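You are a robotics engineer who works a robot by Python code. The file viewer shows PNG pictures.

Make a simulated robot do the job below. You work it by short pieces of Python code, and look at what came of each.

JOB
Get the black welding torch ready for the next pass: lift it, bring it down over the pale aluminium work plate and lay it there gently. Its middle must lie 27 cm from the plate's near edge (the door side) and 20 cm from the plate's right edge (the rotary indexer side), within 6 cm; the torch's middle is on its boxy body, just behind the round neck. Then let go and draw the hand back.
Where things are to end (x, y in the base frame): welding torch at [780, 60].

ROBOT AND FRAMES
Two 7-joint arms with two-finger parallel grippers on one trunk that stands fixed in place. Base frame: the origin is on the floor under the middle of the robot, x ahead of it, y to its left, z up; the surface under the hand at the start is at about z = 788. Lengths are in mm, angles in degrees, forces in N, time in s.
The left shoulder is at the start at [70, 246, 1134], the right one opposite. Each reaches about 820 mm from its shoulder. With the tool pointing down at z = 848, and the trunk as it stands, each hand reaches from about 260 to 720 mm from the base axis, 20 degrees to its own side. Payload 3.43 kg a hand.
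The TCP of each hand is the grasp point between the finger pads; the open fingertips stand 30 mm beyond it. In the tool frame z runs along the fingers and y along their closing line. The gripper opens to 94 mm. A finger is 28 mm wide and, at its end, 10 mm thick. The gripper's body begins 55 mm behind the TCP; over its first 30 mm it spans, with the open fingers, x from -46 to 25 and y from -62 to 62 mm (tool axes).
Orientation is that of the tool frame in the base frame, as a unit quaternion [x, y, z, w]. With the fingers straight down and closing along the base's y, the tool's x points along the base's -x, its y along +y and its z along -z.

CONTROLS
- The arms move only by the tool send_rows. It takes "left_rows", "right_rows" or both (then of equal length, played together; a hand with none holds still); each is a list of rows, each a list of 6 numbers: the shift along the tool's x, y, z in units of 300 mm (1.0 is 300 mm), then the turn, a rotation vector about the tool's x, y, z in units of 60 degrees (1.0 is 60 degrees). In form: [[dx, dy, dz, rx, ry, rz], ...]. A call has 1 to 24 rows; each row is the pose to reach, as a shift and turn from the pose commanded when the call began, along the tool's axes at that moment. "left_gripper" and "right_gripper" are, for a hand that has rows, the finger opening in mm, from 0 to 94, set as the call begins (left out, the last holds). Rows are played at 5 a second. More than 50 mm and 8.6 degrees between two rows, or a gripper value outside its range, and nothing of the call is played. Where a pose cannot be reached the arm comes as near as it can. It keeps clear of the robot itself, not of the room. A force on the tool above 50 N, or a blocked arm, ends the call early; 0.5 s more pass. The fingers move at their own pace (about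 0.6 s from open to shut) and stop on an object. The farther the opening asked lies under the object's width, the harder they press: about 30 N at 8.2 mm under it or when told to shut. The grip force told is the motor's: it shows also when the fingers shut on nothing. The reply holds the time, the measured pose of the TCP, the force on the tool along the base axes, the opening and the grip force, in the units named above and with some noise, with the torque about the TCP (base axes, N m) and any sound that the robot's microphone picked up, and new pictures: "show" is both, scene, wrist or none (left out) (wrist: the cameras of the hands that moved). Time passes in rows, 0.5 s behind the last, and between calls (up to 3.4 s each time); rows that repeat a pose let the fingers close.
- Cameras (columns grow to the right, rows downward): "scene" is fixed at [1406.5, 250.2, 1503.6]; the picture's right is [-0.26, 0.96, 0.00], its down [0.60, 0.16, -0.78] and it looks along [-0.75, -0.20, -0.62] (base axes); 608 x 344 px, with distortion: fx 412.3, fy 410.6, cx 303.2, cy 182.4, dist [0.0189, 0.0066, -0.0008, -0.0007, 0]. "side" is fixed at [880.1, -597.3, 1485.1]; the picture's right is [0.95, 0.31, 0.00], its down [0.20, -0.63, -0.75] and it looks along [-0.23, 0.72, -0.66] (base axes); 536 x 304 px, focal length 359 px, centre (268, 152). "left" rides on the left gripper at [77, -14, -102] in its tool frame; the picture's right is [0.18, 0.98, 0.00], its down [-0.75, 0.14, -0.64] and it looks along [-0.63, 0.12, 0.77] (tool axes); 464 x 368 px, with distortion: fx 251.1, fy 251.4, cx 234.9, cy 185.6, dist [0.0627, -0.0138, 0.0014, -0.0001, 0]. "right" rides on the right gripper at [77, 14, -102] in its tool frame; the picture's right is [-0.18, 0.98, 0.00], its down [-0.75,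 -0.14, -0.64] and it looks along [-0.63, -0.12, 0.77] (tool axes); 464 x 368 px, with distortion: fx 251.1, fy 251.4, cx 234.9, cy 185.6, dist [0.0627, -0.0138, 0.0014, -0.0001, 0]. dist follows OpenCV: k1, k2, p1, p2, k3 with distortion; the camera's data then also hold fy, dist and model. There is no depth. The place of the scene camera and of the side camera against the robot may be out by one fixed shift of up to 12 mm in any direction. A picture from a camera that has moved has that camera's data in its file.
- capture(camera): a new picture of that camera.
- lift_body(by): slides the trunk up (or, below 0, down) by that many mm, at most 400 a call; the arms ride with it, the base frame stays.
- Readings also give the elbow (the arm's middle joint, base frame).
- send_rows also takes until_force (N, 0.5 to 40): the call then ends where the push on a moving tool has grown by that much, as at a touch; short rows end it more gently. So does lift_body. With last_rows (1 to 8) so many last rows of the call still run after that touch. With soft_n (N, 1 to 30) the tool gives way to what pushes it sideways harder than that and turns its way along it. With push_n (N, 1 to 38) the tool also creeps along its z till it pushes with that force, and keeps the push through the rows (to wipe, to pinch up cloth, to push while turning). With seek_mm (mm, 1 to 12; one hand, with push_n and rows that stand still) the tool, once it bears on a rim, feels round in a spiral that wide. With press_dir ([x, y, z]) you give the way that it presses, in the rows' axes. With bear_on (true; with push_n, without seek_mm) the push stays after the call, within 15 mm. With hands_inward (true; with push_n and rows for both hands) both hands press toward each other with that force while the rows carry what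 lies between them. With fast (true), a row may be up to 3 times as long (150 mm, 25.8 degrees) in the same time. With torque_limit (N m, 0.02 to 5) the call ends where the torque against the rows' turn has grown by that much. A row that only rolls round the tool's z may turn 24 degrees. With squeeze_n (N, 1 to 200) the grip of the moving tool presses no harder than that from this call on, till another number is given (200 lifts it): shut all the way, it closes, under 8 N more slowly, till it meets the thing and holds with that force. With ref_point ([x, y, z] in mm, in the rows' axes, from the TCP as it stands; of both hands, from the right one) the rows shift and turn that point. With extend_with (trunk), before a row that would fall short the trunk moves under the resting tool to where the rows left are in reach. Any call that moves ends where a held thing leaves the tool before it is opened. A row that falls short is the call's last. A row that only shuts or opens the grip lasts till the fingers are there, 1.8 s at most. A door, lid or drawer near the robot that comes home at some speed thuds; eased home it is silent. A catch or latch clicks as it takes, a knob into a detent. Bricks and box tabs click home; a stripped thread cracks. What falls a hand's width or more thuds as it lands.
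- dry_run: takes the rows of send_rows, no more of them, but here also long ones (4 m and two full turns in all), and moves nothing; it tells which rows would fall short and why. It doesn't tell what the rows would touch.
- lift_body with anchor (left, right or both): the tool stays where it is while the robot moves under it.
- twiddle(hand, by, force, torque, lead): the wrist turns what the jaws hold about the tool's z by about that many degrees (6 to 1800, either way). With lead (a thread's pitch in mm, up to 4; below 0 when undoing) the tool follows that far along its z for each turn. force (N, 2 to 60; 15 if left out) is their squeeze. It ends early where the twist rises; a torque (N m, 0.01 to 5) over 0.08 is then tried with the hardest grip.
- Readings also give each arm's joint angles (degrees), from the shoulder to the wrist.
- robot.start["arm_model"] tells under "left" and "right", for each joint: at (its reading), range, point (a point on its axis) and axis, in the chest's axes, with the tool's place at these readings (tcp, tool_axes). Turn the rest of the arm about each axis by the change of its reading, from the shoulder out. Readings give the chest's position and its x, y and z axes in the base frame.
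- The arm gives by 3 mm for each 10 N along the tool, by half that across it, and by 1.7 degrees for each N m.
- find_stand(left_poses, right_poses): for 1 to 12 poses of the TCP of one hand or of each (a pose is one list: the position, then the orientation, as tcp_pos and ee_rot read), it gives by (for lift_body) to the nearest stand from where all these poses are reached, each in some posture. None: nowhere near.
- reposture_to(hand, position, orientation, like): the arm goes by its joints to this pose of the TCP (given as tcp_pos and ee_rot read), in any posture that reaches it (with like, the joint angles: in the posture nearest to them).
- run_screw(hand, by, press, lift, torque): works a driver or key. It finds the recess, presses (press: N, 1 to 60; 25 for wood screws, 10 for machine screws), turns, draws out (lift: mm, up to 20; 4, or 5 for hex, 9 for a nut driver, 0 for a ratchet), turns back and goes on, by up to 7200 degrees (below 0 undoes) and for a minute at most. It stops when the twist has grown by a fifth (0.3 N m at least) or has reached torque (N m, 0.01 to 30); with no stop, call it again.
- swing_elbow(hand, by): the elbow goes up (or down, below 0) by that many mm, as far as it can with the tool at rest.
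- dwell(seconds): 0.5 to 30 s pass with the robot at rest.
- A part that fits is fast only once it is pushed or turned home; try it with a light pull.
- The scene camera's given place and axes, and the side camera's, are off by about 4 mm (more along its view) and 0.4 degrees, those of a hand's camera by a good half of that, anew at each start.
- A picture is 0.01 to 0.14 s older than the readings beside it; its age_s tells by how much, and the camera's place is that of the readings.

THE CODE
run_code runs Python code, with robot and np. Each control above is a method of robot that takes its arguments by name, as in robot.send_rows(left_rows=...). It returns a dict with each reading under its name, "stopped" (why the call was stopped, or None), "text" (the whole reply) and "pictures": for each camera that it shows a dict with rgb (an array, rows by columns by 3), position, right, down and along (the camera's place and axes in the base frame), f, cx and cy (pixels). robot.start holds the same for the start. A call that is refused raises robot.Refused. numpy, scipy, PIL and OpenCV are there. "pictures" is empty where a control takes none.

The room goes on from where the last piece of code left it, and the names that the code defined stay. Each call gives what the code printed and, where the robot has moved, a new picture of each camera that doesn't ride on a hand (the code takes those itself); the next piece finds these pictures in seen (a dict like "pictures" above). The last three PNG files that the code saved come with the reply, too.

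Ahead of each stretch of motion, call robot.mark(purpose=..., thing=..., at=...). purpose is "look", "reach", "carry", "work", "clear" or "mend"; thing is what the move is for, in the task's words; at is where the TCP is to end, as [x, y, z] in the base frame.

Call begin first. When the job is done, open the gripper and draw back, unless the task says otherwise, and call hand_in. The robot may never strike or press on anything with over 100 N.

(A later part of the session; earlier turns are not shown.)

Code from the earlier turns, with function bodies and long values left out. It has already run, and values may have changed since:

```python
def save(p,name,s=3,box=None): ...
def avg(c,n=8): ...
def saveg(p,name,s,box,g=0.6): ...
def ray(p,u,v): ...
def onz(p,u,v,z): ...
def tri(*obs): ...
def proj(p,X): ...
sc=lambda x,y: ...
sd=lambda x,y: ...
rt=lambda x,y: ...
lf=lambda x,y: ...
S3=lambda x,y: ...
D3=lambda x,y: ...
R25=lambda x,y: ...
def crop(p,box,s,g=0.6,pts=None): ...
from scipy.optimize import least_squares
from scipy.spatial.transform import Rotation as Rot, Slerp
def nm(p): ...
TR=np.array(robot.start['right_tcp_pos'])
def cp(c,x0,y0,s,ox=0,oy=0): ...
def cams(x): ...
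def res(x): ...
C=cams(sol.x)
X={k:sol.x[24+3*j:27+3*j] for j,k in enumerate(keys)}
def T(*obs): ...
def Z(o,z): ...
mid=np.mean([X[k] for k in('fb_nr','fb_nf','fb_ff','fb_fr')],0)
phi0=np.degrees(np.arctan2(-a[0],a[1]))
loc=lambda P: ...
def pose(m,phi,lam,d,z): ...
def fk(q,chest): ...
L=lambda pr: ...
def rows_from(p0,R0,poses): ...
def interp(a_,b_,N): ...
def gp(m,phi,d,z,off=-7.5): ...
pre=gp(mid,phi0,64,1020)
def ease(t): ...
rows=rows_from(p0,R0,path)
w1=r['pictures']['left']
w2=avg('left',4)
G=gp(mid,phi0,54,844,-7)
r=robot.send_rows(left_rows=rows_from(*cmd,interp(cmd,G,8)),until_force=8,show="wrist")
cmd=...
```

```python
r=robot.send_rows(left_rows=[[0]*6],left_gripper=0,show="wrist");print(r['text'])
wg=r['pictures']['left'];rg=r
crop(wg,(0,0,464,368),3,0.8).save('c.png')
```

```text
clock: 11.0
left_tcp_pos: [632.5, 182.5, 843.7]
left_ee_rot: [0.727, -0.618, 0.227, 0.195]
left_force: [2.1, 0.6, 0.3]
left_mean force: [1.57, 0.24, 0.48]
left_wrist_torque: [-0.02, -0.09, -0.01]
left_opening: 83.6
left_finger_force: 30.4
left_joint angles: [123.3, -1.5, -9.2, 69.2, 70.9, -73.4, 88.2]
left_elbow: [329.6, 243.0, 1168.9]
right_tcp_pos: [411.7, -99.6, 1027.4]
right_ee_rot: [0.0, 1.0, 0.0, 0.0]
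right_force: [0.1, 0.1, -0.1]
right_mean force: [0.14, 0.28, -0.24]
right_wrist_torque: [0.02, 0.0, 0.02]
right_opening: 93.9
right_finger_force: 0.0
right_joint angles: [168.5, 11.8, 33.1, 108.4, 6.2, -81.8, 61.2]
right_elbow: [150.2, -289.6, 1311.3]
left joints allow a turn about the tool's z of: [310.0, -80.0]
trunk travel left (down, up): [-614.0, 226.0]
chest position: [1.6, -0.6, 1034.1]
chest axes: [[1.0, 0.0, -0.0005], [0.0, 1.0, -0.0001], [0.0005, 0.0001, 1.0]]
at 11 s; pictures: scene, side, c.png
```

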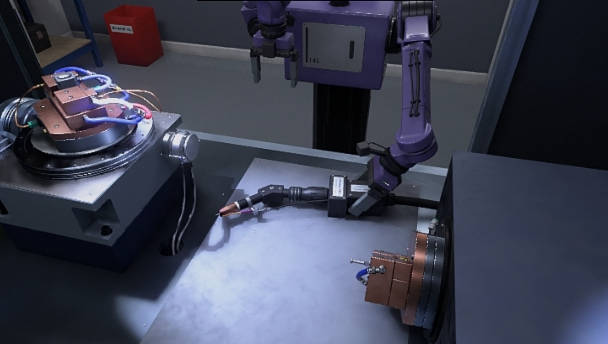

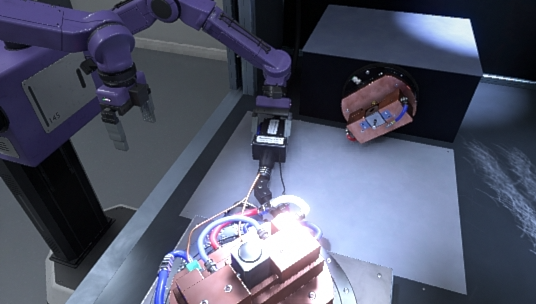

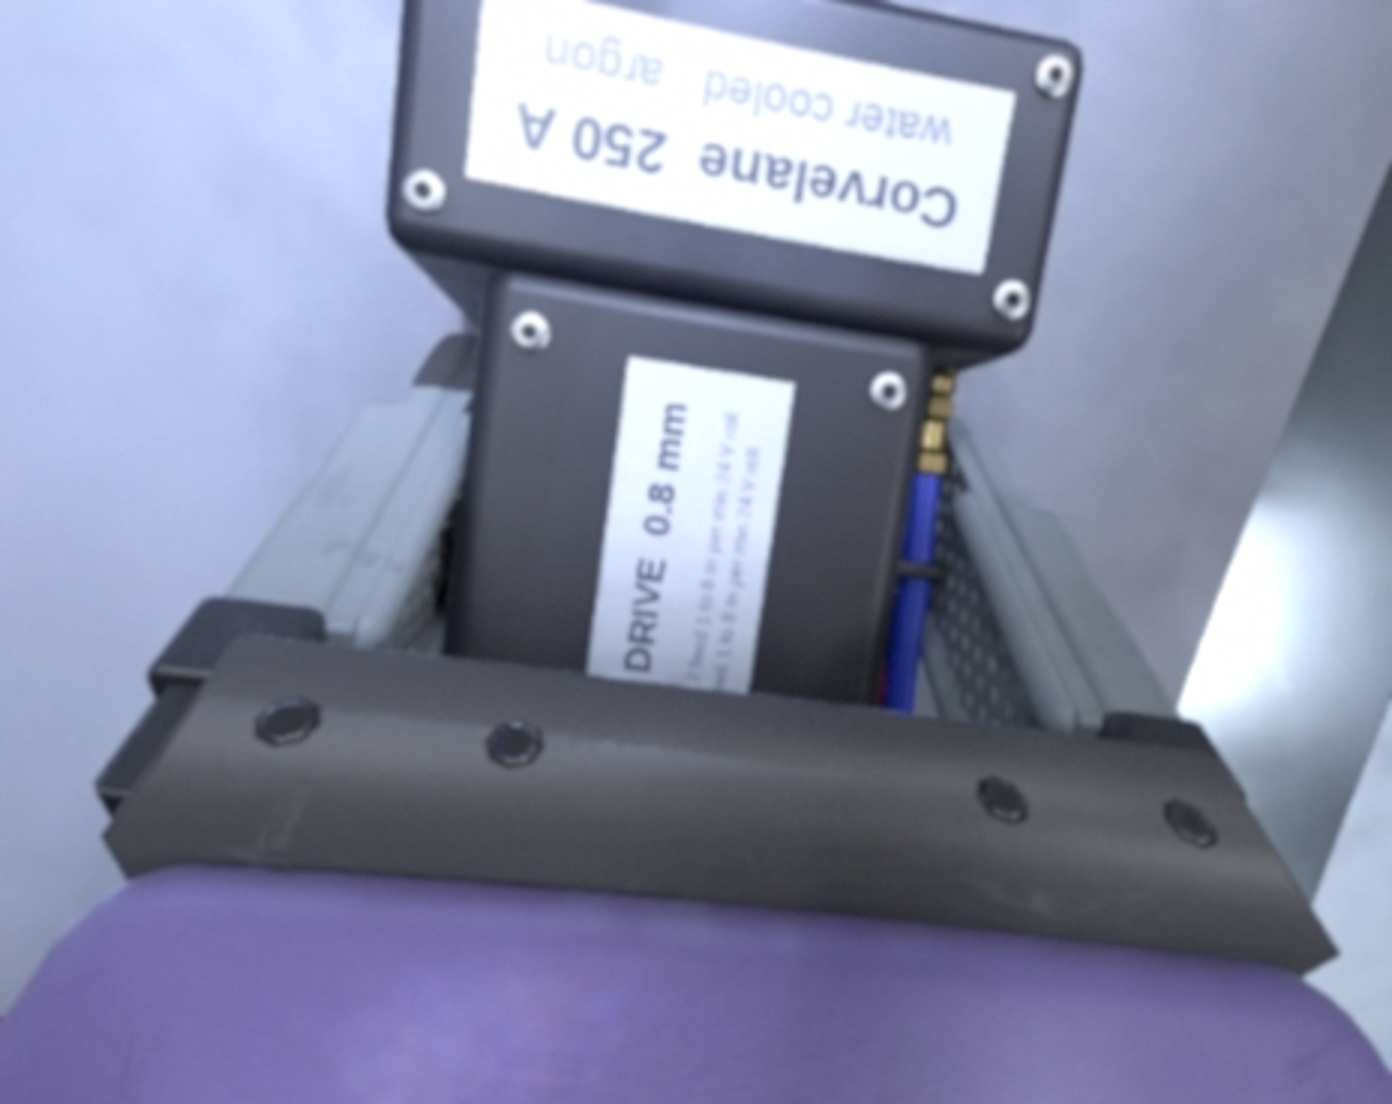

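```python
PHI=35
E=gp([774,60],PHI,54,844,-4)
robot.mark(purpose="carry",thing="black welding torch",at=[float(v) for v in E[0].round()])
U=(cmd[0]+[0,0,40],cmd[1])
path=[(cmd[0]+[0,0,h],cmd[1]) for h in(2,6,13,22,32,40)]
r=robot.send_rows(left_rows=rows_from(*cmd,path),show="wrist");print(r['text'])
if r['stopped'] is None: cmd=U
crop(r['pictures']['left'],(0,0,464,368),3,0.8).save('c.png')
crop(avg('scene',3),(200,110,480,270),6).save('a.png')
crop(avg('side',3),(200,0,400,230),5).save('b.png')
```

```text
clock: 13.6
left_tcp_pos: [630.4, 180.5, 884.8]
left_ee_rot: [0.729, -0.616, 0.226, 0.196]
left_force: [-0.1, -1.1, -18.8]
left_wrist_torque: [-0.05, -0.02, 0.09]
left_opening: 83.5
left_finger_force: 29.6
left_joint angles: [128.7, -2.3, -10.0, 71.2, 71.4, -76.8, 92.0]
left_elbow: [314.5, 240.0, 1190.2]
right_tcp_pos: [414.9, -98.3, 1026.8]
right_ee_rot: [0.001, 1.0, 0.0, -0.002]
right_force: [-0.4, 0.1, 0.0]
right_wrist_torque: [0.0, 0.01, -0.01]
right_opening: 93.9
right_finger_force: 0.1
right_joint angles: [168.5, 11.8, 33.1, 108.3, 6.3, -81.9, 61.2]
right_elbow: [151.2, -291.4, 1307.4]
left joints allow a turn about the tool's z of: [310.0, -80.0]
trunk travel left (down, up): [-614.0, 226.0]
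chest position: [2.6, 0.8, 1034.5]
chest axes: [[1.0, 0.0, -0.0025], [0.0, 1.0, -0.0005], [0.0025, 0.0005, 1.0]]
at 14 s; pictures: scene, side, c.png, a.png, b.png
```

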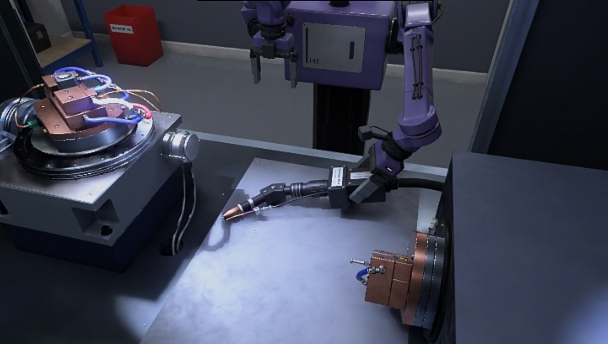

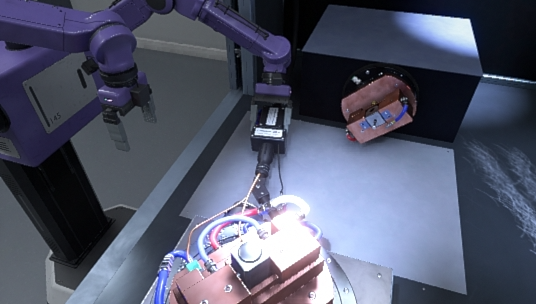

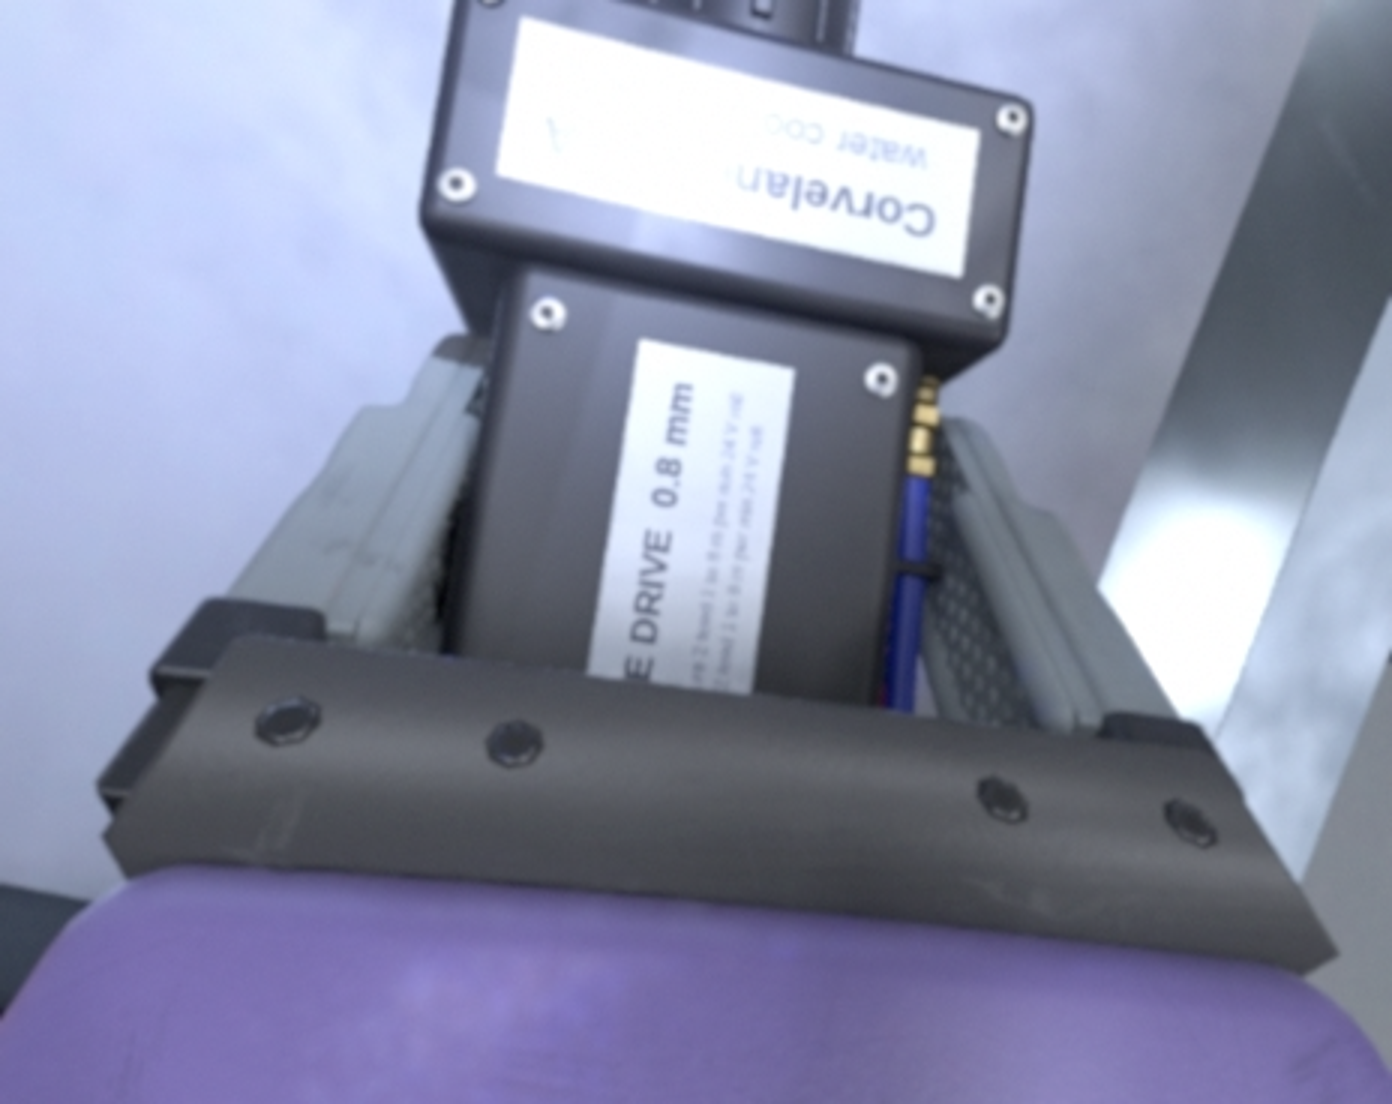

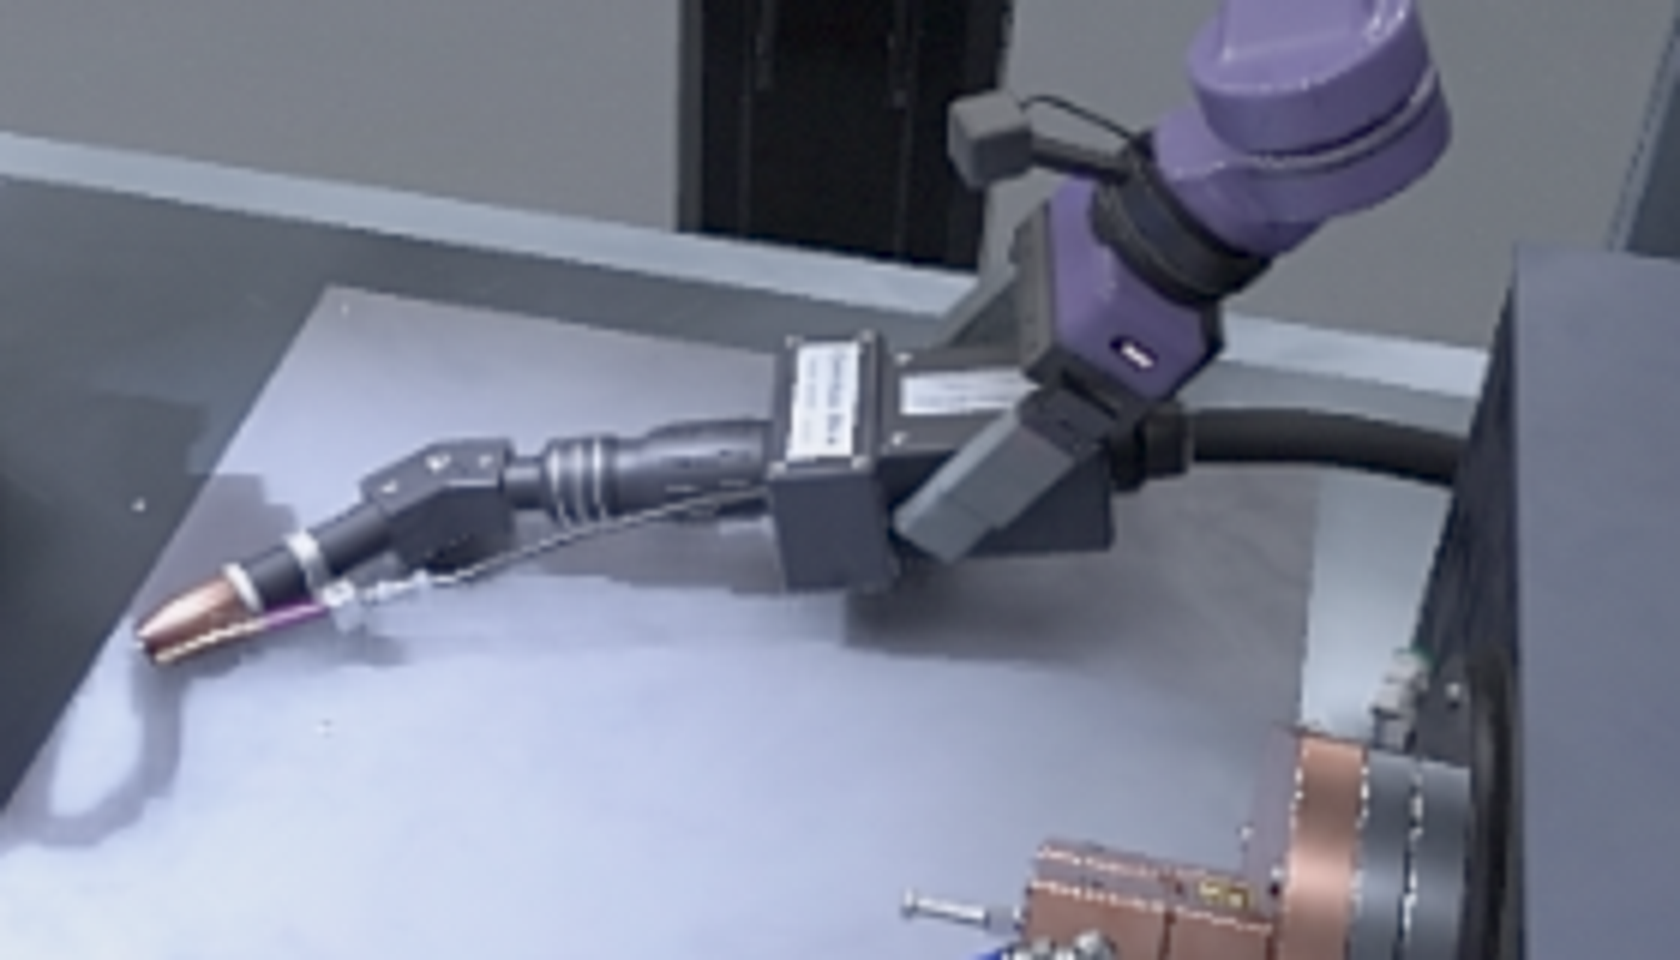

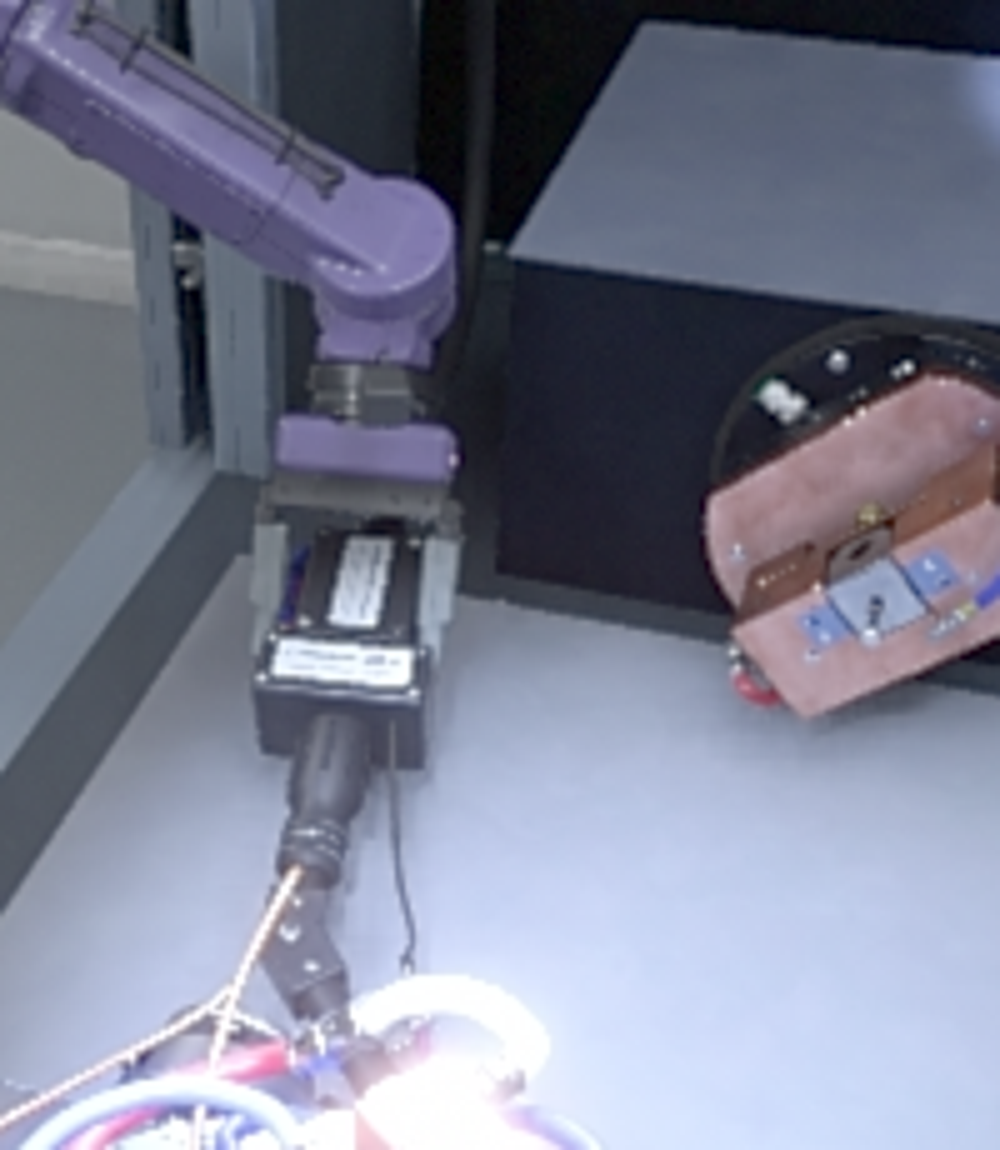

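```python
w3=r['pictures']['left'];r3=r
r=robot.dwell(seconds=0.5);print(r['text'])
w4=avg('left',4)
def blob(p,x,y,rad=8):
    # centre of bright screw ring near (x,y) in 3x picture
    g=np.asarray(p['rgb'],float).mean(2);u,v=x/3-.5,y/3-.5
    return u,v
M={'fb_nf':(-14.7,-40.7,864.4),'fb_nr':(14.7,-40.7,864.4),'fb_fr':(14.7,40.7,864.4),'rb_nf':(29.7,-25.6,862.5),'rb_ff':(29.7,25.6,862.5)}
# torch frame: x=n (far), y=a (rear), z up, origin on axis under the middle
Mo={k:np.array([v[1],v[0],v[2]-834]) for k,v in M.items()}
def fit(p,obs,x0):
    def f(x):
        R=Rot.from_euler('ZXY',x[3:],degrees=True)
        return np.concatenate([proj(p,x[:3]+R.apply(Mo[k]))[0]-(np.array(o)/3-.5) for k,o in obs.items()])
    s=least_squares(f,x0);return s.x,s.fun.std()
for nme,p,rr,obs in[('grip',wg,rg,dict(fb_nf=(1055,75),fb_nr=(1011,299),fb_fr=(423,190),rb_nf=(888,390),rb_ff=(529,331))),('lift',w3,r3,dict(fb_nf=(1012,117),fb_nr=(989,299),fb_fr=(456,184),rb_nf=(881,379),rb_ff=(547,313)))]:
    x,e=fit(p,obs,[647,128,840,9,0,0]);R=Rot.from_euler('ZXY',x[3:],degrees=True)
    print(nme,x.round(1),e,'tcp in torch',R.inv().apply(np.array(rr['left_tcp_pos'])-x[:3]).round(1),'nozzle',(x[:3]+R.apply([86.8,-273,0])).round())
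crop(w4,(0,0,464,368),3,0.6).save('c.png')
crop(avg('side',8),(240,85,305,165),14,0.5).save('b.png')
crop(avg('right',8),(0,0,464,368),3,0.6).save('a.png')
```

```text
clock: 14.3
left_tcp_pos: [630.7, 180.8, 884.5]
left_ee_rot: [0.729, -0.615, 0.227, 0.196]
left_force: [1.1, -0.6, -19.2]
left_mean force: [0.44, -0.08, -18.82]
left_wrist_torque: [-0.04, -0.01, 0.16]
left_opening: 83.5
left_finger_force: 30.1
left_joint angles: [128.6, -2.2, -9.9, 71.1, 71.5, -76.9, 91.9]
left_elbow: [315.0, 241.4, 1190.5]
right_tcp_pos: [415.2, -98.1, 1026.6]
right_ee_rot: [0.001, 1.0, 0.0, -0.002]
right_force: [-0.5, -0.8, -0.9]
right_mean force: [0.04, 0.24, 0.59]
right_wrist_torque: [0.04, 0.02, -0.02]
right_opening: 93.9
right_finger_force: 0.1
right_joint angles: [168.5, 11.8, 33.1, 108.3, 6.2, -81.9, 61.2]
right_elbow: [151.2, -291.4, 1307.4]
trunk travel left (down, up): [-614.0, 226.0]
chest position: [2.9, 1.0, 1034.5]
chest axes: [[1.0, 0.0, -0.0028], [0.0, 1.0, -0.0008], [0.0028, 0.0008, 1.0]]
grip [ 6.457e+02  1.292e+02  8.329e+02  9.700e+00 -2.000e-01  7.000e-01] 0.26636326481931416 tcp in torch [-4.2 54.8 10.9] nozzle [ 777. -125.  833.]
lift [ 6.427e+02  1.308e+02  8.606e+02  8.800e+00  9.900e+00 -3.000e-01] 0.2340432376778414 tcp in torch [-4.5 54.4 15.2] nozzle [ 770. -122.  814.]
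at 14 s; pictures: scene, side, c.png, b.png, a.png
```

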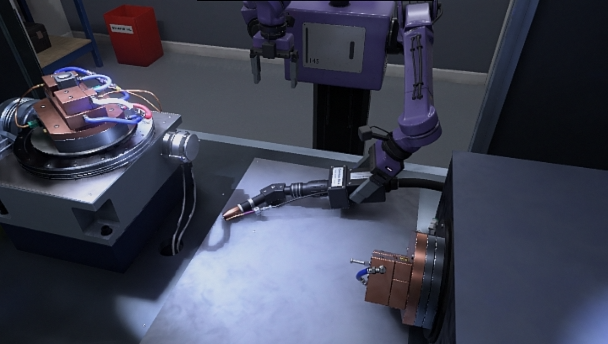

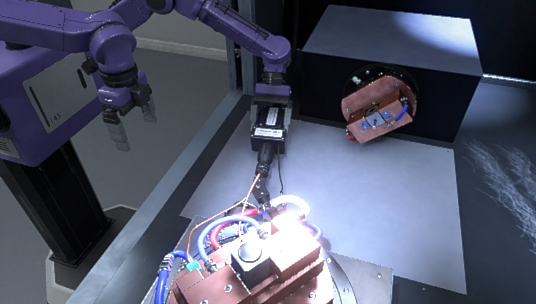

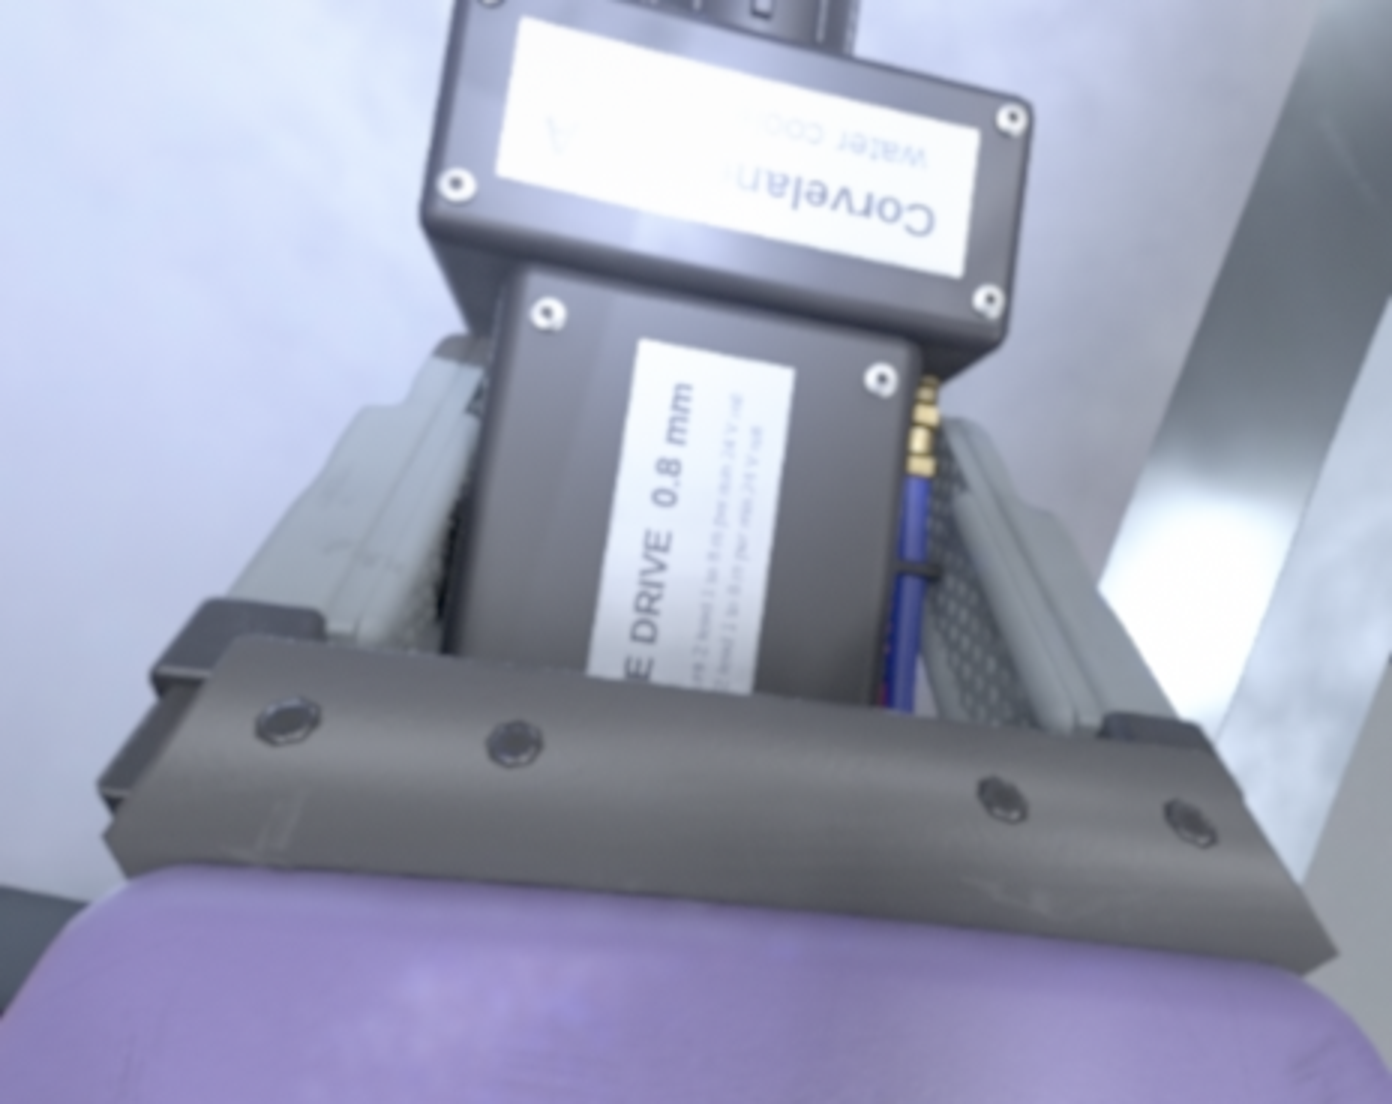

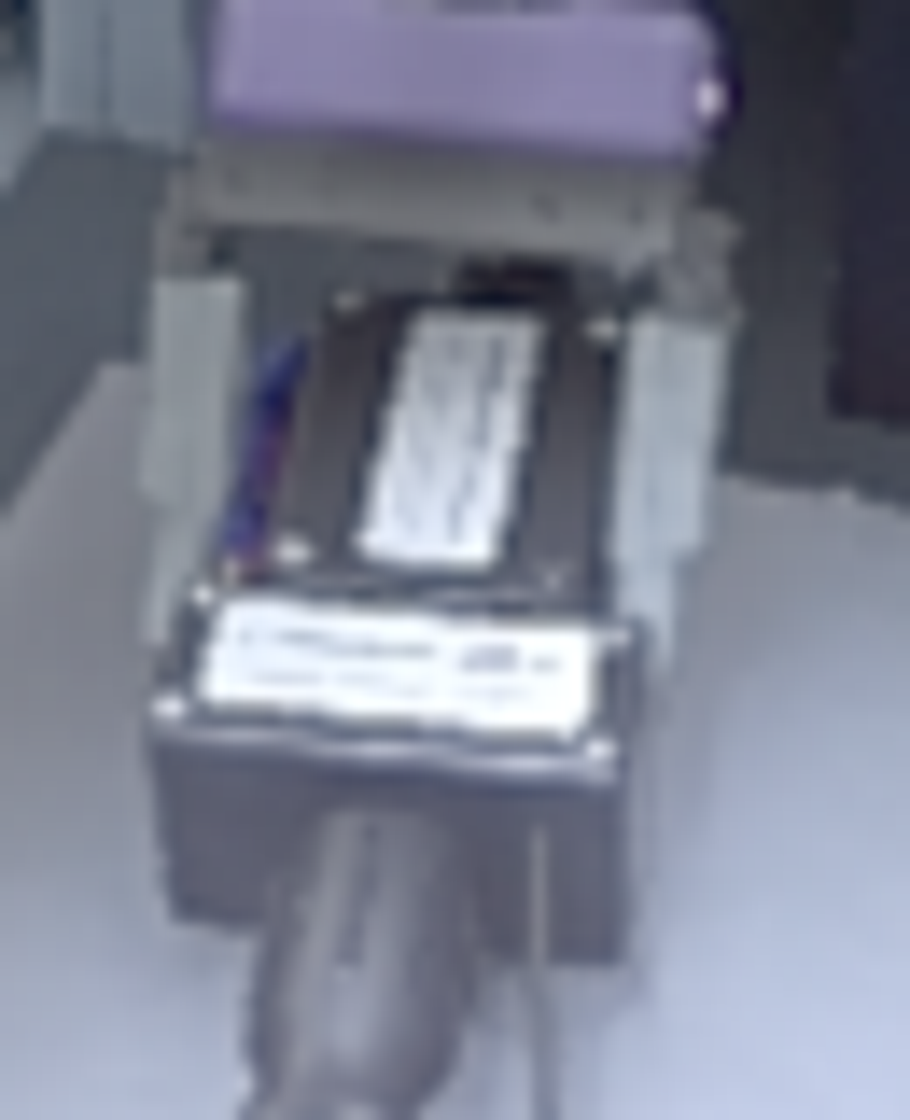

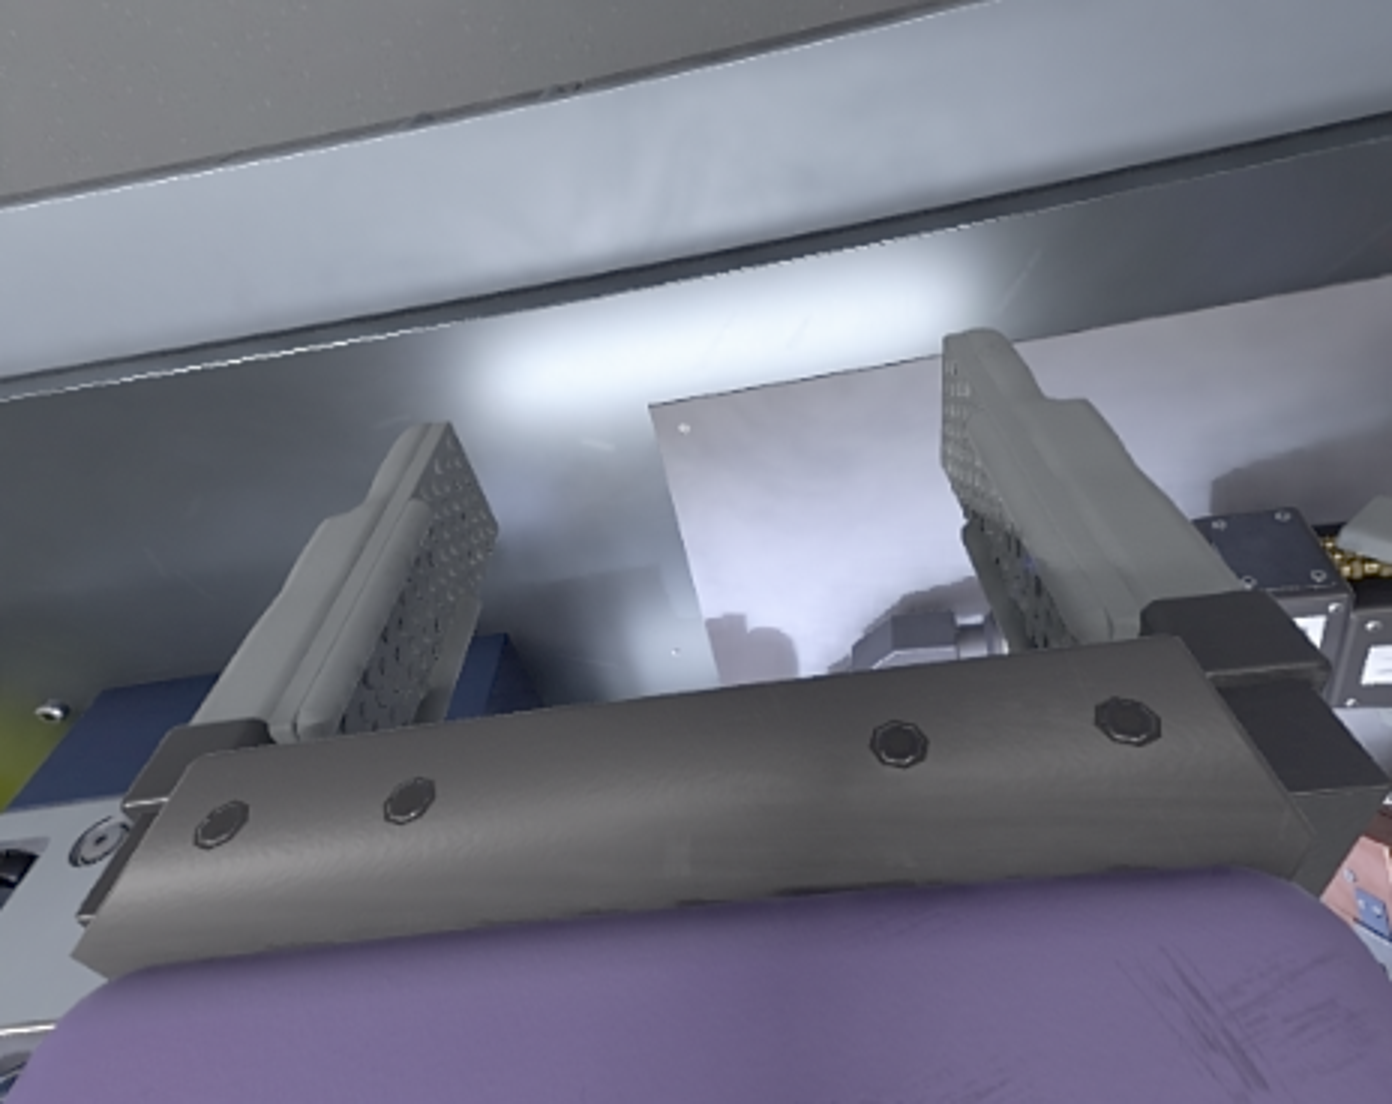

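```python
def cal(c,n=6):
    p=dict(C[c]);p['rgb']=avg(c,n)['rgb'];return p
S=cal('scene');D=cal('side')
s6=lambda x,y:(S,200+x/6-.5,110+y/6-.5); d5=lambda x,y:(D,200+x/5-.5,y/5-.5); d14=lambda x,y:(D,240+x/14-.5,85+y/14-.5)
R00=Rot.from_euler('Z',phi0,degrees=True);O0=np.array([mid[0],mid[1],835.])
Mo2={k:R00.inv().apply(X[k]-O0) for k in X if k[:3] in('fb_','rb_') or k in('elbow','el2','el3','nozzle')}
obs=[('elbow',s6(438,463)),('el2',s6(486,461)),('el3',s6(391,488)),('nozzle',s6(141,640)),('fb_ff',s6(780,467)),('fb_fr',s6(860,462)),('fb_nf',s6(793,342)),('fb_nr',s6(865,338)),('rb_ff',s6(898,439)),('rb_nf',s6(903,358)),
('elbow',d5(290,932)),('el2',d5(297,902)),('el3',d5(310,966)),('fb_nf',d14(168,706)),('fb_ff',d14(600,750)),('fb_nr',d14(203,594)),('rb_nf',d14(294,551)),('rb_fr',d14(604,328)),('rb_nr',d14(348,299))]
def fit2(obs,x0):
    def f(x):
        R=Rot.from_euler('ZXY',x[3:],degrees=True)
        return np.concatenate([proj(p,x[:3]+R.apply(Mo2[k]))[0]-[u,v] for k,(p,u,v) in obs])
    s=least_squares(f,x0);return s.x,s.fun.std()
xt,e=fit2(obs,[645,130,857,9,10,0]);print(xt.round(1),e)
Rt=Rot.from_euler('ZXY',xt[3:],degrees=True);Ot=xt[:3]
print('nozzle',(Ot+Rt.apply(Mo2['nozzle'])).round(1),'neck',(Ot+Rt.apply([0,-50,0])).round(1))
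# neck outline and wire from the first wrist pictures
for nme,p,l in[('w1',w1,[(627,250),(723,265),(637,160),(736,170),(654,115),(735,120),(655,50),(746,55),(594,245),(590,120),(582,5)]),('w2',w2,[(622,120),(770,150),(634,5),(787,15),(574,112),(570,5),(818,501),(799,608)])]:
    for x,y in l: print(nme,(x,y),R00.inv().apply(onz(p,x/3-.5,y/3-.5,835)-O0).round(1))
```

```text
[641.7 129.  862.8   8.6  10.7  -0.9] 0.26847820725750593
nozzle [ 767.9 -123.8  814.3] neck [649.1  80.5 853.5]
w1 (627, 250) [ 19.1 -28.6   0. ]
w1 (723, 265) [-19.3 -30.    0. ]
w1 (637, 160) [ 19.8 -62.    0. ]
w1 (736, 170) [-18.8 -66.    0. ]
w1 (654, 115) [ 15.6 -79.3   0. ]
w1 (735, 120) [-15.6 -83.8   0. ]
w1 (655, 50) [  18.5 -101.9    0. ]
w1 (746, 55) [ -16.1 -107.4    0. ]
w1 (594, 245) [ 31.9 -28.    0. ]
w1 (590, 120) [ 39.3 -72.5   0. ]
w1 (582, 5) [  47.2 -111.1    0. ]
w2 (622, 120) [ 19.3 -32.2   0. ]
w2 (770, 150) [-20.5 -32.8   0. ]
w2 (634, 5) [ 20.  -59.8   0. ]
w2 (787, 15) [-19.5 -66.    0. ]
w2 (574, 112) [ 31.7 -31.6   0. ]
w2 (570, 5) [ 35.8 -56.2   0. ]
w2 (818, 501) [-49.7  57.7   0. ]
w2 (799, 608) [-49.3  89.1   0. ]
at 14 s; pictures: none, as the robot has not moved
```

```python
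def rgrip(th,mu,d=-50,e=17,back=0):
    t,m=np.radians([th,mu]);v=np.array([np.sin(t),0,-np.cos(t)]);ay=np.array([0,1.,0])
    z=np.cos(m)*v+np.sin(m)*ay;x=-np.cos(m)*ay+np.sin(m)*v
    return np.array([0,d,0])-(30-e+back)*z,Rot.from_matrix(np.stack([x,np.cross(z,x),z],1))
comp=lambda a_,b_:(a_[0]+a_[1].apply(b_[0]),a_[1]*b_[1])
inv=lambda a_:(-a_[1].inv().apply(a_[0]),a_[1].inv())
T0=(Ot,Rt);Lrel=comp(inv(T0),cmd)
wr=lambda pr:pr[0]-190*pr[1].as_matrix()[:,2]
SL=np.array([69,246,1034.]);SR=np.array([69,-246,1034.])
def bend(pr,Sh):
    w=wr(pr);v=w-Sh;Ld=np.linalg.norm(v);v/=Ld;u=np.array([0,0,1.])-v[2]*v;u/=np.linalg.norm(u)
    c=np.clip((291**2+Ld**2-335.7**2)/(2*291*Ld),-1,1);el=Sh+291*(c*v+np.sqrt(1-c*c)*u);f=(w-el)/np.linalg.norm(w-el)
    return round(Ld),round(np.degrees(np.arccos(f@pr[1].as_matrix()[:,2])))
for th,mu in[(50,0),(55,0),(55,10),(55,20),(60,15),(60,25),(55,-15)]:
    g=rgrip(th,mu);print('th,mu',th,mu,'now',bend(comp(T0,g),SR))
    for m,ph in[((760,55),24),((760,55),28),((765,55),27),((765,55),30),((770,58),30)]:
        T1=(np.array([m[0],m[1],Ot[2]]),Rot.from_euler('ZXY',[ph,xt[4],xt[5]],degrees=True))
        print('   ',m,ph,'L',bend(comp(T1,Lrel),SL),'R',bend(comp(T1,g),SR))
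```

```text
th,mu 50 0 now (514, 12)
    (760, 55) 24 L (625, 71) R (604, 23)
    (760, 55) 28 L (615, 63) R (611, 28)
    (765, 55) 27 L (623, 67) R (614, 28)
    (765, 55) 30 L (616, 62) R (619, 33)
    (770, 58) 30 L (620, 65) R (625, 36)
th,mu 55 0 now (507, 16)
    (760, 55) 24 L (625, 71) R (595, 16)
    (760, 55) 28 L (615, 63) R (601, 21)
    (765, 55) 27 L (623, 67) R (604, 21)
    (765, 55) 30 L (616, 62) R (610, 25)
    (770, 58) 30 L (620, 65) R (615, 26)
th,mu 55 10 now (497, 13)
    (760, 55) 24 L (625, 71) R (603, 28)
    (760, 55) 28 L (615, 63) R (613, 33)
    (765, 55) 27 L (623, 67) R (615, 33)
    (765, 55) 30 L (616, 62) R (623, 38)
    (770, 58) 30 L (620, 65) R (629, 41)
th,mu 55 20 now (495, 20)
    (760, 55) 24 L (625, 71) R (619, 41)
    (760, 55) 28 L (615, 63) R (631, 49)
    (765, 55) 27 L (623, 67) R (633, 48)
    (765, 55) 30 L (616, 62) R (642, 51)
    (770, 58) 30 L (620, 65) R (648, 51)
th,mu 60 15 now (490, 22)
    (760, 55) 24 L (625, 71) R (603, 31)
    (760, 55) 28 L (615, 63) R (614, 36)
    (765, 55) 27 L (623, 67) R (616, 36)
    (765, 55) 30 L (616, 62) R (625, 41)
    (770, 58) 30 L (620, 65) R (630, 42)
th,mu 60 25 now (493, 30)
    (760, 55) 24 L (625, 71) R (623, 45)
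    (760, 55) 28 L (615, 63) R (636, 51)
    (765, 55) 27 L (623, 67) R (637, 50)
    (765, 55) 30 L (616, 62) R (647, 53)
    (770, 58) 30 L (620, 65) R (653, 53)
th,mu 55 -15 now (536, 33)
    (760, 55) 24 L (625, 71) R (595, 15)
    (760, 55) 28 L (615, 63) R (597, 13)
    (765, 55) 27 L (623, 67) R (601, 15)
    (765, 55) 30 L (616, 62) R (603, 15)
    (770, 58) 30 L (620, 65) R (609, 17)
at 14 s; pictures: none, as the robot has not moved
```

```python
def fk2(h,q,chest=np.array([0,0,1034.])):
    am=robot.start['arm_model'][h]
    Pn=np.array(am['point']+[am['tcp']],float);Ax=np.array(am['axis'],float);Ax/=np.linalg.norm(Ax,axis=1)[:,None];R=Rot.from_matrix(np.array(am['tool_axes']).T)
    for i in range(7):
        r_=Rot.from_rotvec(Ax[i]*np.radians(q[i]-am['at'][i]))
        Pn[i+1:]=Pn[i]+r_.apply(Pn[i+1:]-Pn[i])
        if i<6:Ax[i+1:]=r_.apply(Ax[i+1:])
        R=r_*R
    return Pn+chest,Ax,R
def track(h,q,path):
    q=np.array(q,float);out=[]
    for p,R in path:
        for it in range(40):
            Pn,Ax,Rc=fk2(h,q)
            e=np.r_[(p-Pn[7])/1000,(R*Rc.inv()).as_rotvec()*.3]
            if np.linalg.norm(e)<1e-4:break
            J=np.vstack([np.cross(Ax,(Pn[7]-Pn[:7])/1000).T,Ax.T*.3])
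            dq=J.T@np.linalg.solve(J@J.T+1e-4*np.eye(6),e);dq*=min(1,.05/np.abs(dq).max());q+=np.degrees(dq)
        out.append((q.copy(),Pn[3],np.linalg.norm(e)*1000))
    return out
def carry(x0,x1,N=24,H=65,lev=8):
    out=[]
    for t in np.arange(1,N+1)/N:
        up=ease(min(1,t/.4))*(1-ease(max(0,(t-.62)/.38)))
        s_=ease(np.clip((t-.15)/.78,0,1))
        x=np.array(x0)+(np.array(x1)-x0)*s_
        x[2]+=H*up;x[4]-=lev*up
        out.append((x[:3],Rot.from_euler('ZXY',x[3:],degrees=True)))
    return out
cmdR=(TR-[0,0,100],Rot.from_quat([0,1,0,0]))
for th,mu in[(52,-5)]:
    g=rgrip(th,mu,d=-52);preR=comp(T0,rgrip(th,mu,d=-52,back=70))
    app=interp(cmdR,preR,16)+interp(preR,comp(T0,g),3)
    x1=[763,55,xt[2],30,xt[4],xt[5]]
    cp_=carry(xt,x1)
    o=track('right',r['right_joint angles'],app+[comp(T_,g) for T_ in cp_])
    for (q,el,e),pr in zip(o,app+[comp(T_,g) for T_ in cp_]):print(q.round(),el.round(),wr(pr).round(),round(e,1))
    print()
    o=track('left',r['left_joint angles'],[comp(T_,Lrel) for T_ in cp_])
    for q,el,e in o[::3]+o[-1:]:print(q.round(),el.round(),round(e,1))
    print(robot.dry_run(right_rows=rows_from(*cmdR,app))['text'])
    print([ (T_[0]+T_[1].apply(Mo2['nozzle'])).round().tolist() for T_ in cp_[::2]])
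```

```text
[167.  10.  35. 108.   2. -79.  58.] [ 159. -279. 1309.] [ 412.  -83. 1209.] 0.0
[165.   8.  36. 107.  -3. -76.  55.] [ 166. -268. 1308.] [ 413.  -67. 1200.] 0.0
[164.   6.  37. 106.  -7. -72.  52.] [ 173. -257. 1306.] [ 412.  -52. 1190.] 0.0
[163.   4.  38. 106. -12. -69.  49.] [ 179. -246. 1304.] [ 412.  -38. 1180.] 0.0
[161.   2.  39. 105. -17. -66.  46.] [ 185. -235. 1301.] [ 411.  -26. 1169.] 0.0
[160.  -1.  39. 105. -22. -62.  43.] [ 190. -224. 1298.] [ 411.  -15. 1157.] 0.0
[159.  -3.  40. 104. -27. -58.  41.] [ 195. -213. 1295.] [ 410.   -4. 1145.] 0.0
[158.  -5.  40. 104. -32. -54.  39.] [ 199. -202. 1291.] [ 410.    5. 1132.] 0.0
[157.  -7.  39. 103. -38. -50.  37.] [ 203. -191. 1287.] [ 411.   12. 1119.] 0.0
[156. -10.  39. 102. -43. -46.  35.] [ 206. -179. 1282.] [ 412.   19. 1105.] 0.0
[155. -12.  38. 102. -49. -42.  34.] [ 209. -166. 1277.] [ 413.   25. 1091.] 0.0
[154. -15.  36. 101. -55. -37.  34.] [ 211. -153. 1271.] [ 416.   29. 1077.] 0.0
[153. -19.  35. 100. -62. -32.  34.] [ 212. -138. 1264.] [ 419.   33. 1062.] 0.1
[153. -23.  32.  99. -70. -27.  35.] [ 211. -120. 1255.] [ 424.   36. 1048.] 0.0
[153. -28.  29.  97. -79. -20.  39.] [ 207. -100. 1245.] [ 429.   38. 1033.] 0.0
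[152. -33.  25.  96. -93. -14.  49.] [ 203.  -78. 1230.] [ 436.   39. 1019.] 0.1
[147. -34.  22.  91. -93. -14.  48.] [ 220.  -74. 1215.] [ 454.   42. 1005.] 0.0
[141. -35.  19.  86. -91. -14.  45.] [ 237.  -73. 1198.] [472.  46. 990.] 0.0
[135. -35.  16.  80. -88. -15.  41.] [ 255.  -75. 1180.] [491.  49. 976.] 0.1
[135. -34.  17.  80. -87. -15.  39.] [ 255.  -77. 1181.] [491.  50. 979.] 0.0
[136. -33.  18.  80. -84. -17.  35.] [ 255.  -80. 1185.] [490.  51. 984.] 0.1
[137. -32.  20.  80. -81. -19.  31.] [ 256.  -86. 1190.] [490.  53. 993.] 0.1
[137. -30.  22.  80. -78. -21.  26.] [ 257.  -93. 1195.] [ 490.   55. 1004.] 0.0
[137. -28.  23.  79. -76. -24.  22.] [ 259. -101. 1200.] [ 492.   55. 1015.] 0.1
[137. -26.  25.  79. -74. -25.  17.] [ 263. -109. 1204.] [ 496.   54. 1026.] 0.1
[137. -24.  26.  78. -73. -27.  13.] [ 267. -118. 1206.] [ 502.   51. 1035.] 0.1
[136. -22.  27.  77. -72. -27.   8.] [ 272. -127. 1206.] [ 509.   46. 1043.] 0.1
[135. -20.  27.  75. -73. -27.   5.] [ 278. -136. 1205.] [ 518.   39. 1047.] 0.1
[133. -18.  28.  74. -73. -26.   1.] [ 286. -145. 1201.] [ 528.   30. 1048.] 0.0
[131. -16.  28.  72. -73. -25.  -3.] [ 294. -155. 1196.] [ 540.   21. 1048.] 0.0
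[129. -13.  29.  70. -73. -24.  -9.] [ 303. -166. 1189.] [ 552.   11. 1048.] 0.0
[126. -11.  31.  67. -73. -24. -14.] [ 312. -177. 1180.] [5.640e+02 1.000e+00 1.048e+03] 0.0
[124.  -8.  33.  65. -72. -24. -21.] [ 321. -189. 1171.] [ 576.   -9. 1048.] 0.1
[121.  -6.  36.  62. -70. -25. -28.] [ 329. -201. 1159.] [ 589.  -19. 1048.] 0.0
[117.  -3.  39.  59. -69. -25. -35.] [ 336. -210. 1145.] [ 601.  -29. 1045.] 0.0
[113.  -2.  42.  55. -67. -25. -43.] [ 344. -218. 1129.] [ 612.  -39. 1038.] 0.0
[109.  -0.  46.  52. -65. -26. -50.] [ 350. -224. 1111.] [ 623.  -48. 1029.] 0.0
[105.   1.  50.  48. -63. -26. -56.] [ 354. -228. 1093.] [ 633.  -57. 1018.] 0.1
[102.   1.  54.  44. -61. -27. -63.] [ 357. -229. 1075.] [ 641.  -64. 1006.] 0.0
[ 98.   1.  57.  41. -59. -27. -68.] [ 359. -229. 1061.] [647. -69. 995.] 0.0
[ 96.   1.  59.  39. -58. -28. -71.] [ 360. -228. 1050.] [650. -73. 985.] 0.0
[ 95.   1.  60.  38. -57. -27. -72.] [ 360. -227. 1045.] [651. -74. 979.] 0.0
[ 95.   1.  60.  38. -57. -27. -72.] [ 360. -227. 1043.] [652. -74. 976.] 0.0

[128.  -2. -10.  70.  72. -77.  92.] [ 317.  242. 1188.] 0.1
[129.  -0.  -9.  70.  72. -80.  93.] [ 312.  250. 1196.] 0.1
[131.   1.  -7.  68.  74. -81.  96.] [ 309.  257. 1200.] 0.0
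[129.   0.  -7.  65.  75. -79. 100.] [ 312.  251. 1195.] 0.0
[126.  -2.  -7.  60.  76. -75. 105.] [ 320.  239. 1182.] 0.0
[123.  -5.  -8.  53.  76. -72. 111.] [ 329.  225. 1165.] 0.0
[116.  -8. -10.  45.  74. -70. 119.] [ 340.  211. 1136.] 0.0
[110. -10. -13.  37.  71. -70. 126.] [ 349.  204. 1106.] 0.0
[109. -10. -14.  35.  71. -71. 127.] [ 350.  203. 1100.] 0.0
every row is in reach
[[768.0, -124.0, 817.0], [768.0, -125.0, 838.0], [772.0, -127.0, 869.0], [787.0, -130.0, 899.0], [812.0, -133.0, 916.0], [842.0, -135.0, 917.0], [875.0, -137.0, 917.0], [908.0, -138.0, 917.0], [936.0, -138.0, 903.0], [958.0, -137.0, 873.0], [971.0, -136.0, 840.0], [973.0, -135.0, 818.0]]
at 14 s; pictures: scene, side
```

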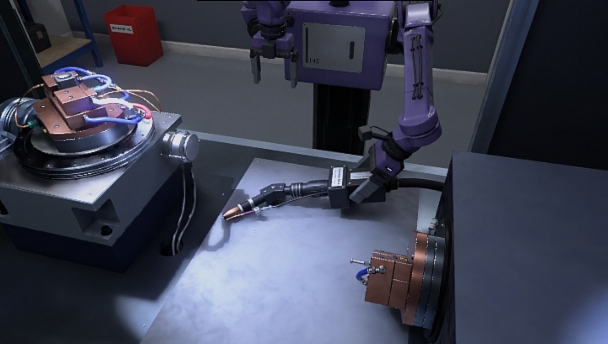

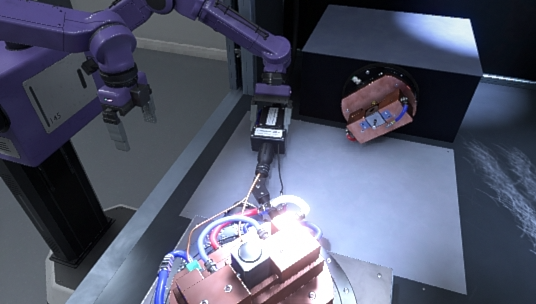

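```python
def ony(o,y):
    oo,rr=ray(C[nm(o[0])],o[1],o[2]);return (oo+rr*(y-oo[1])/rr[1]).round()
print('indexer top corner',T(S3(277,613),D3(1178,806)),T(S3(543,345),D3(577,657)))
for y in(-255,-245):print('enc base',ony(S3(505,432),y))
for y in(-200,-190,-180):print('enc face',ony(S3(577,441),y),'cable',ony(S3(586,590),y))
TH,MU,DR=52,-3,-51
g=rgrip(TH,MU,d=DR);preR=comp(T0,rgrip(TH,MU,d=DR,back=70))
app=interp(cmdR,preR,8)+interp(preR,comp(T0,g),2)
x1=[763,55,xt[2],30,xt[4],xt[5]];cp_=carry(xt,x1,N=13,H=60,lev=7)
RP=app+[comp(T_,g) for T_ in cp_]+[comp(cp_[-1],rgrip(TH,MU,d=DR,back=90))]
LP=[cmd]*10+[comp(T_,Lrel) for T_ in cp_]+[comp(cp_[-1],Lrel)]
print(robot.dry_run(right_rows=rows_from(*cmdR,RP),left_rows=rows_from(*cmd,LP))['text'])
GR=comp(T0,g);print(GR[0].round(1),GR[1].as_matrix().round(2),preR[0].round())
fing=np.array([[x,28+t,z] for x in(-14,14) for t,z in((10,30),(19,6))]+[[x,72,-55] for x in(-46,25)])
print((GR[0]+GR[1].apply(fing))[:,2].round(1))
print(np.degrees((cmdR[1].inv()*preR[1]).magnitude()))
```

```text
indexer top corner (array([ 966.4, -262.8,  996.8]), [0.9, 0.9]) (array([ 632.8, -268.1,  993.6]), [1.0, 1.0])
enc base [ 724. -255.  972.]
enc base [ 738. -245.  982.]
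enc face [ 717. -200.  968.] cable [ 747. -200.  844.]
enc face [ 732. -190.  980.] cable [ 762. -190.  859.]
enc face [ 747. -180.  992.] cable [ 777. -180.  874.]
every row is in reach
[639.1  77.2 861.2] [[ 0.11 -0.62  0.78]
 [-0.98  0.06  0.18]
 [-0.15 -0.78 -0.6 ]] [585.  65. 903.]
[815.5 822.9 811.2 818.6 844.9 834. ]
102.97886129689951
at 14 s; pictures: scene, side
```

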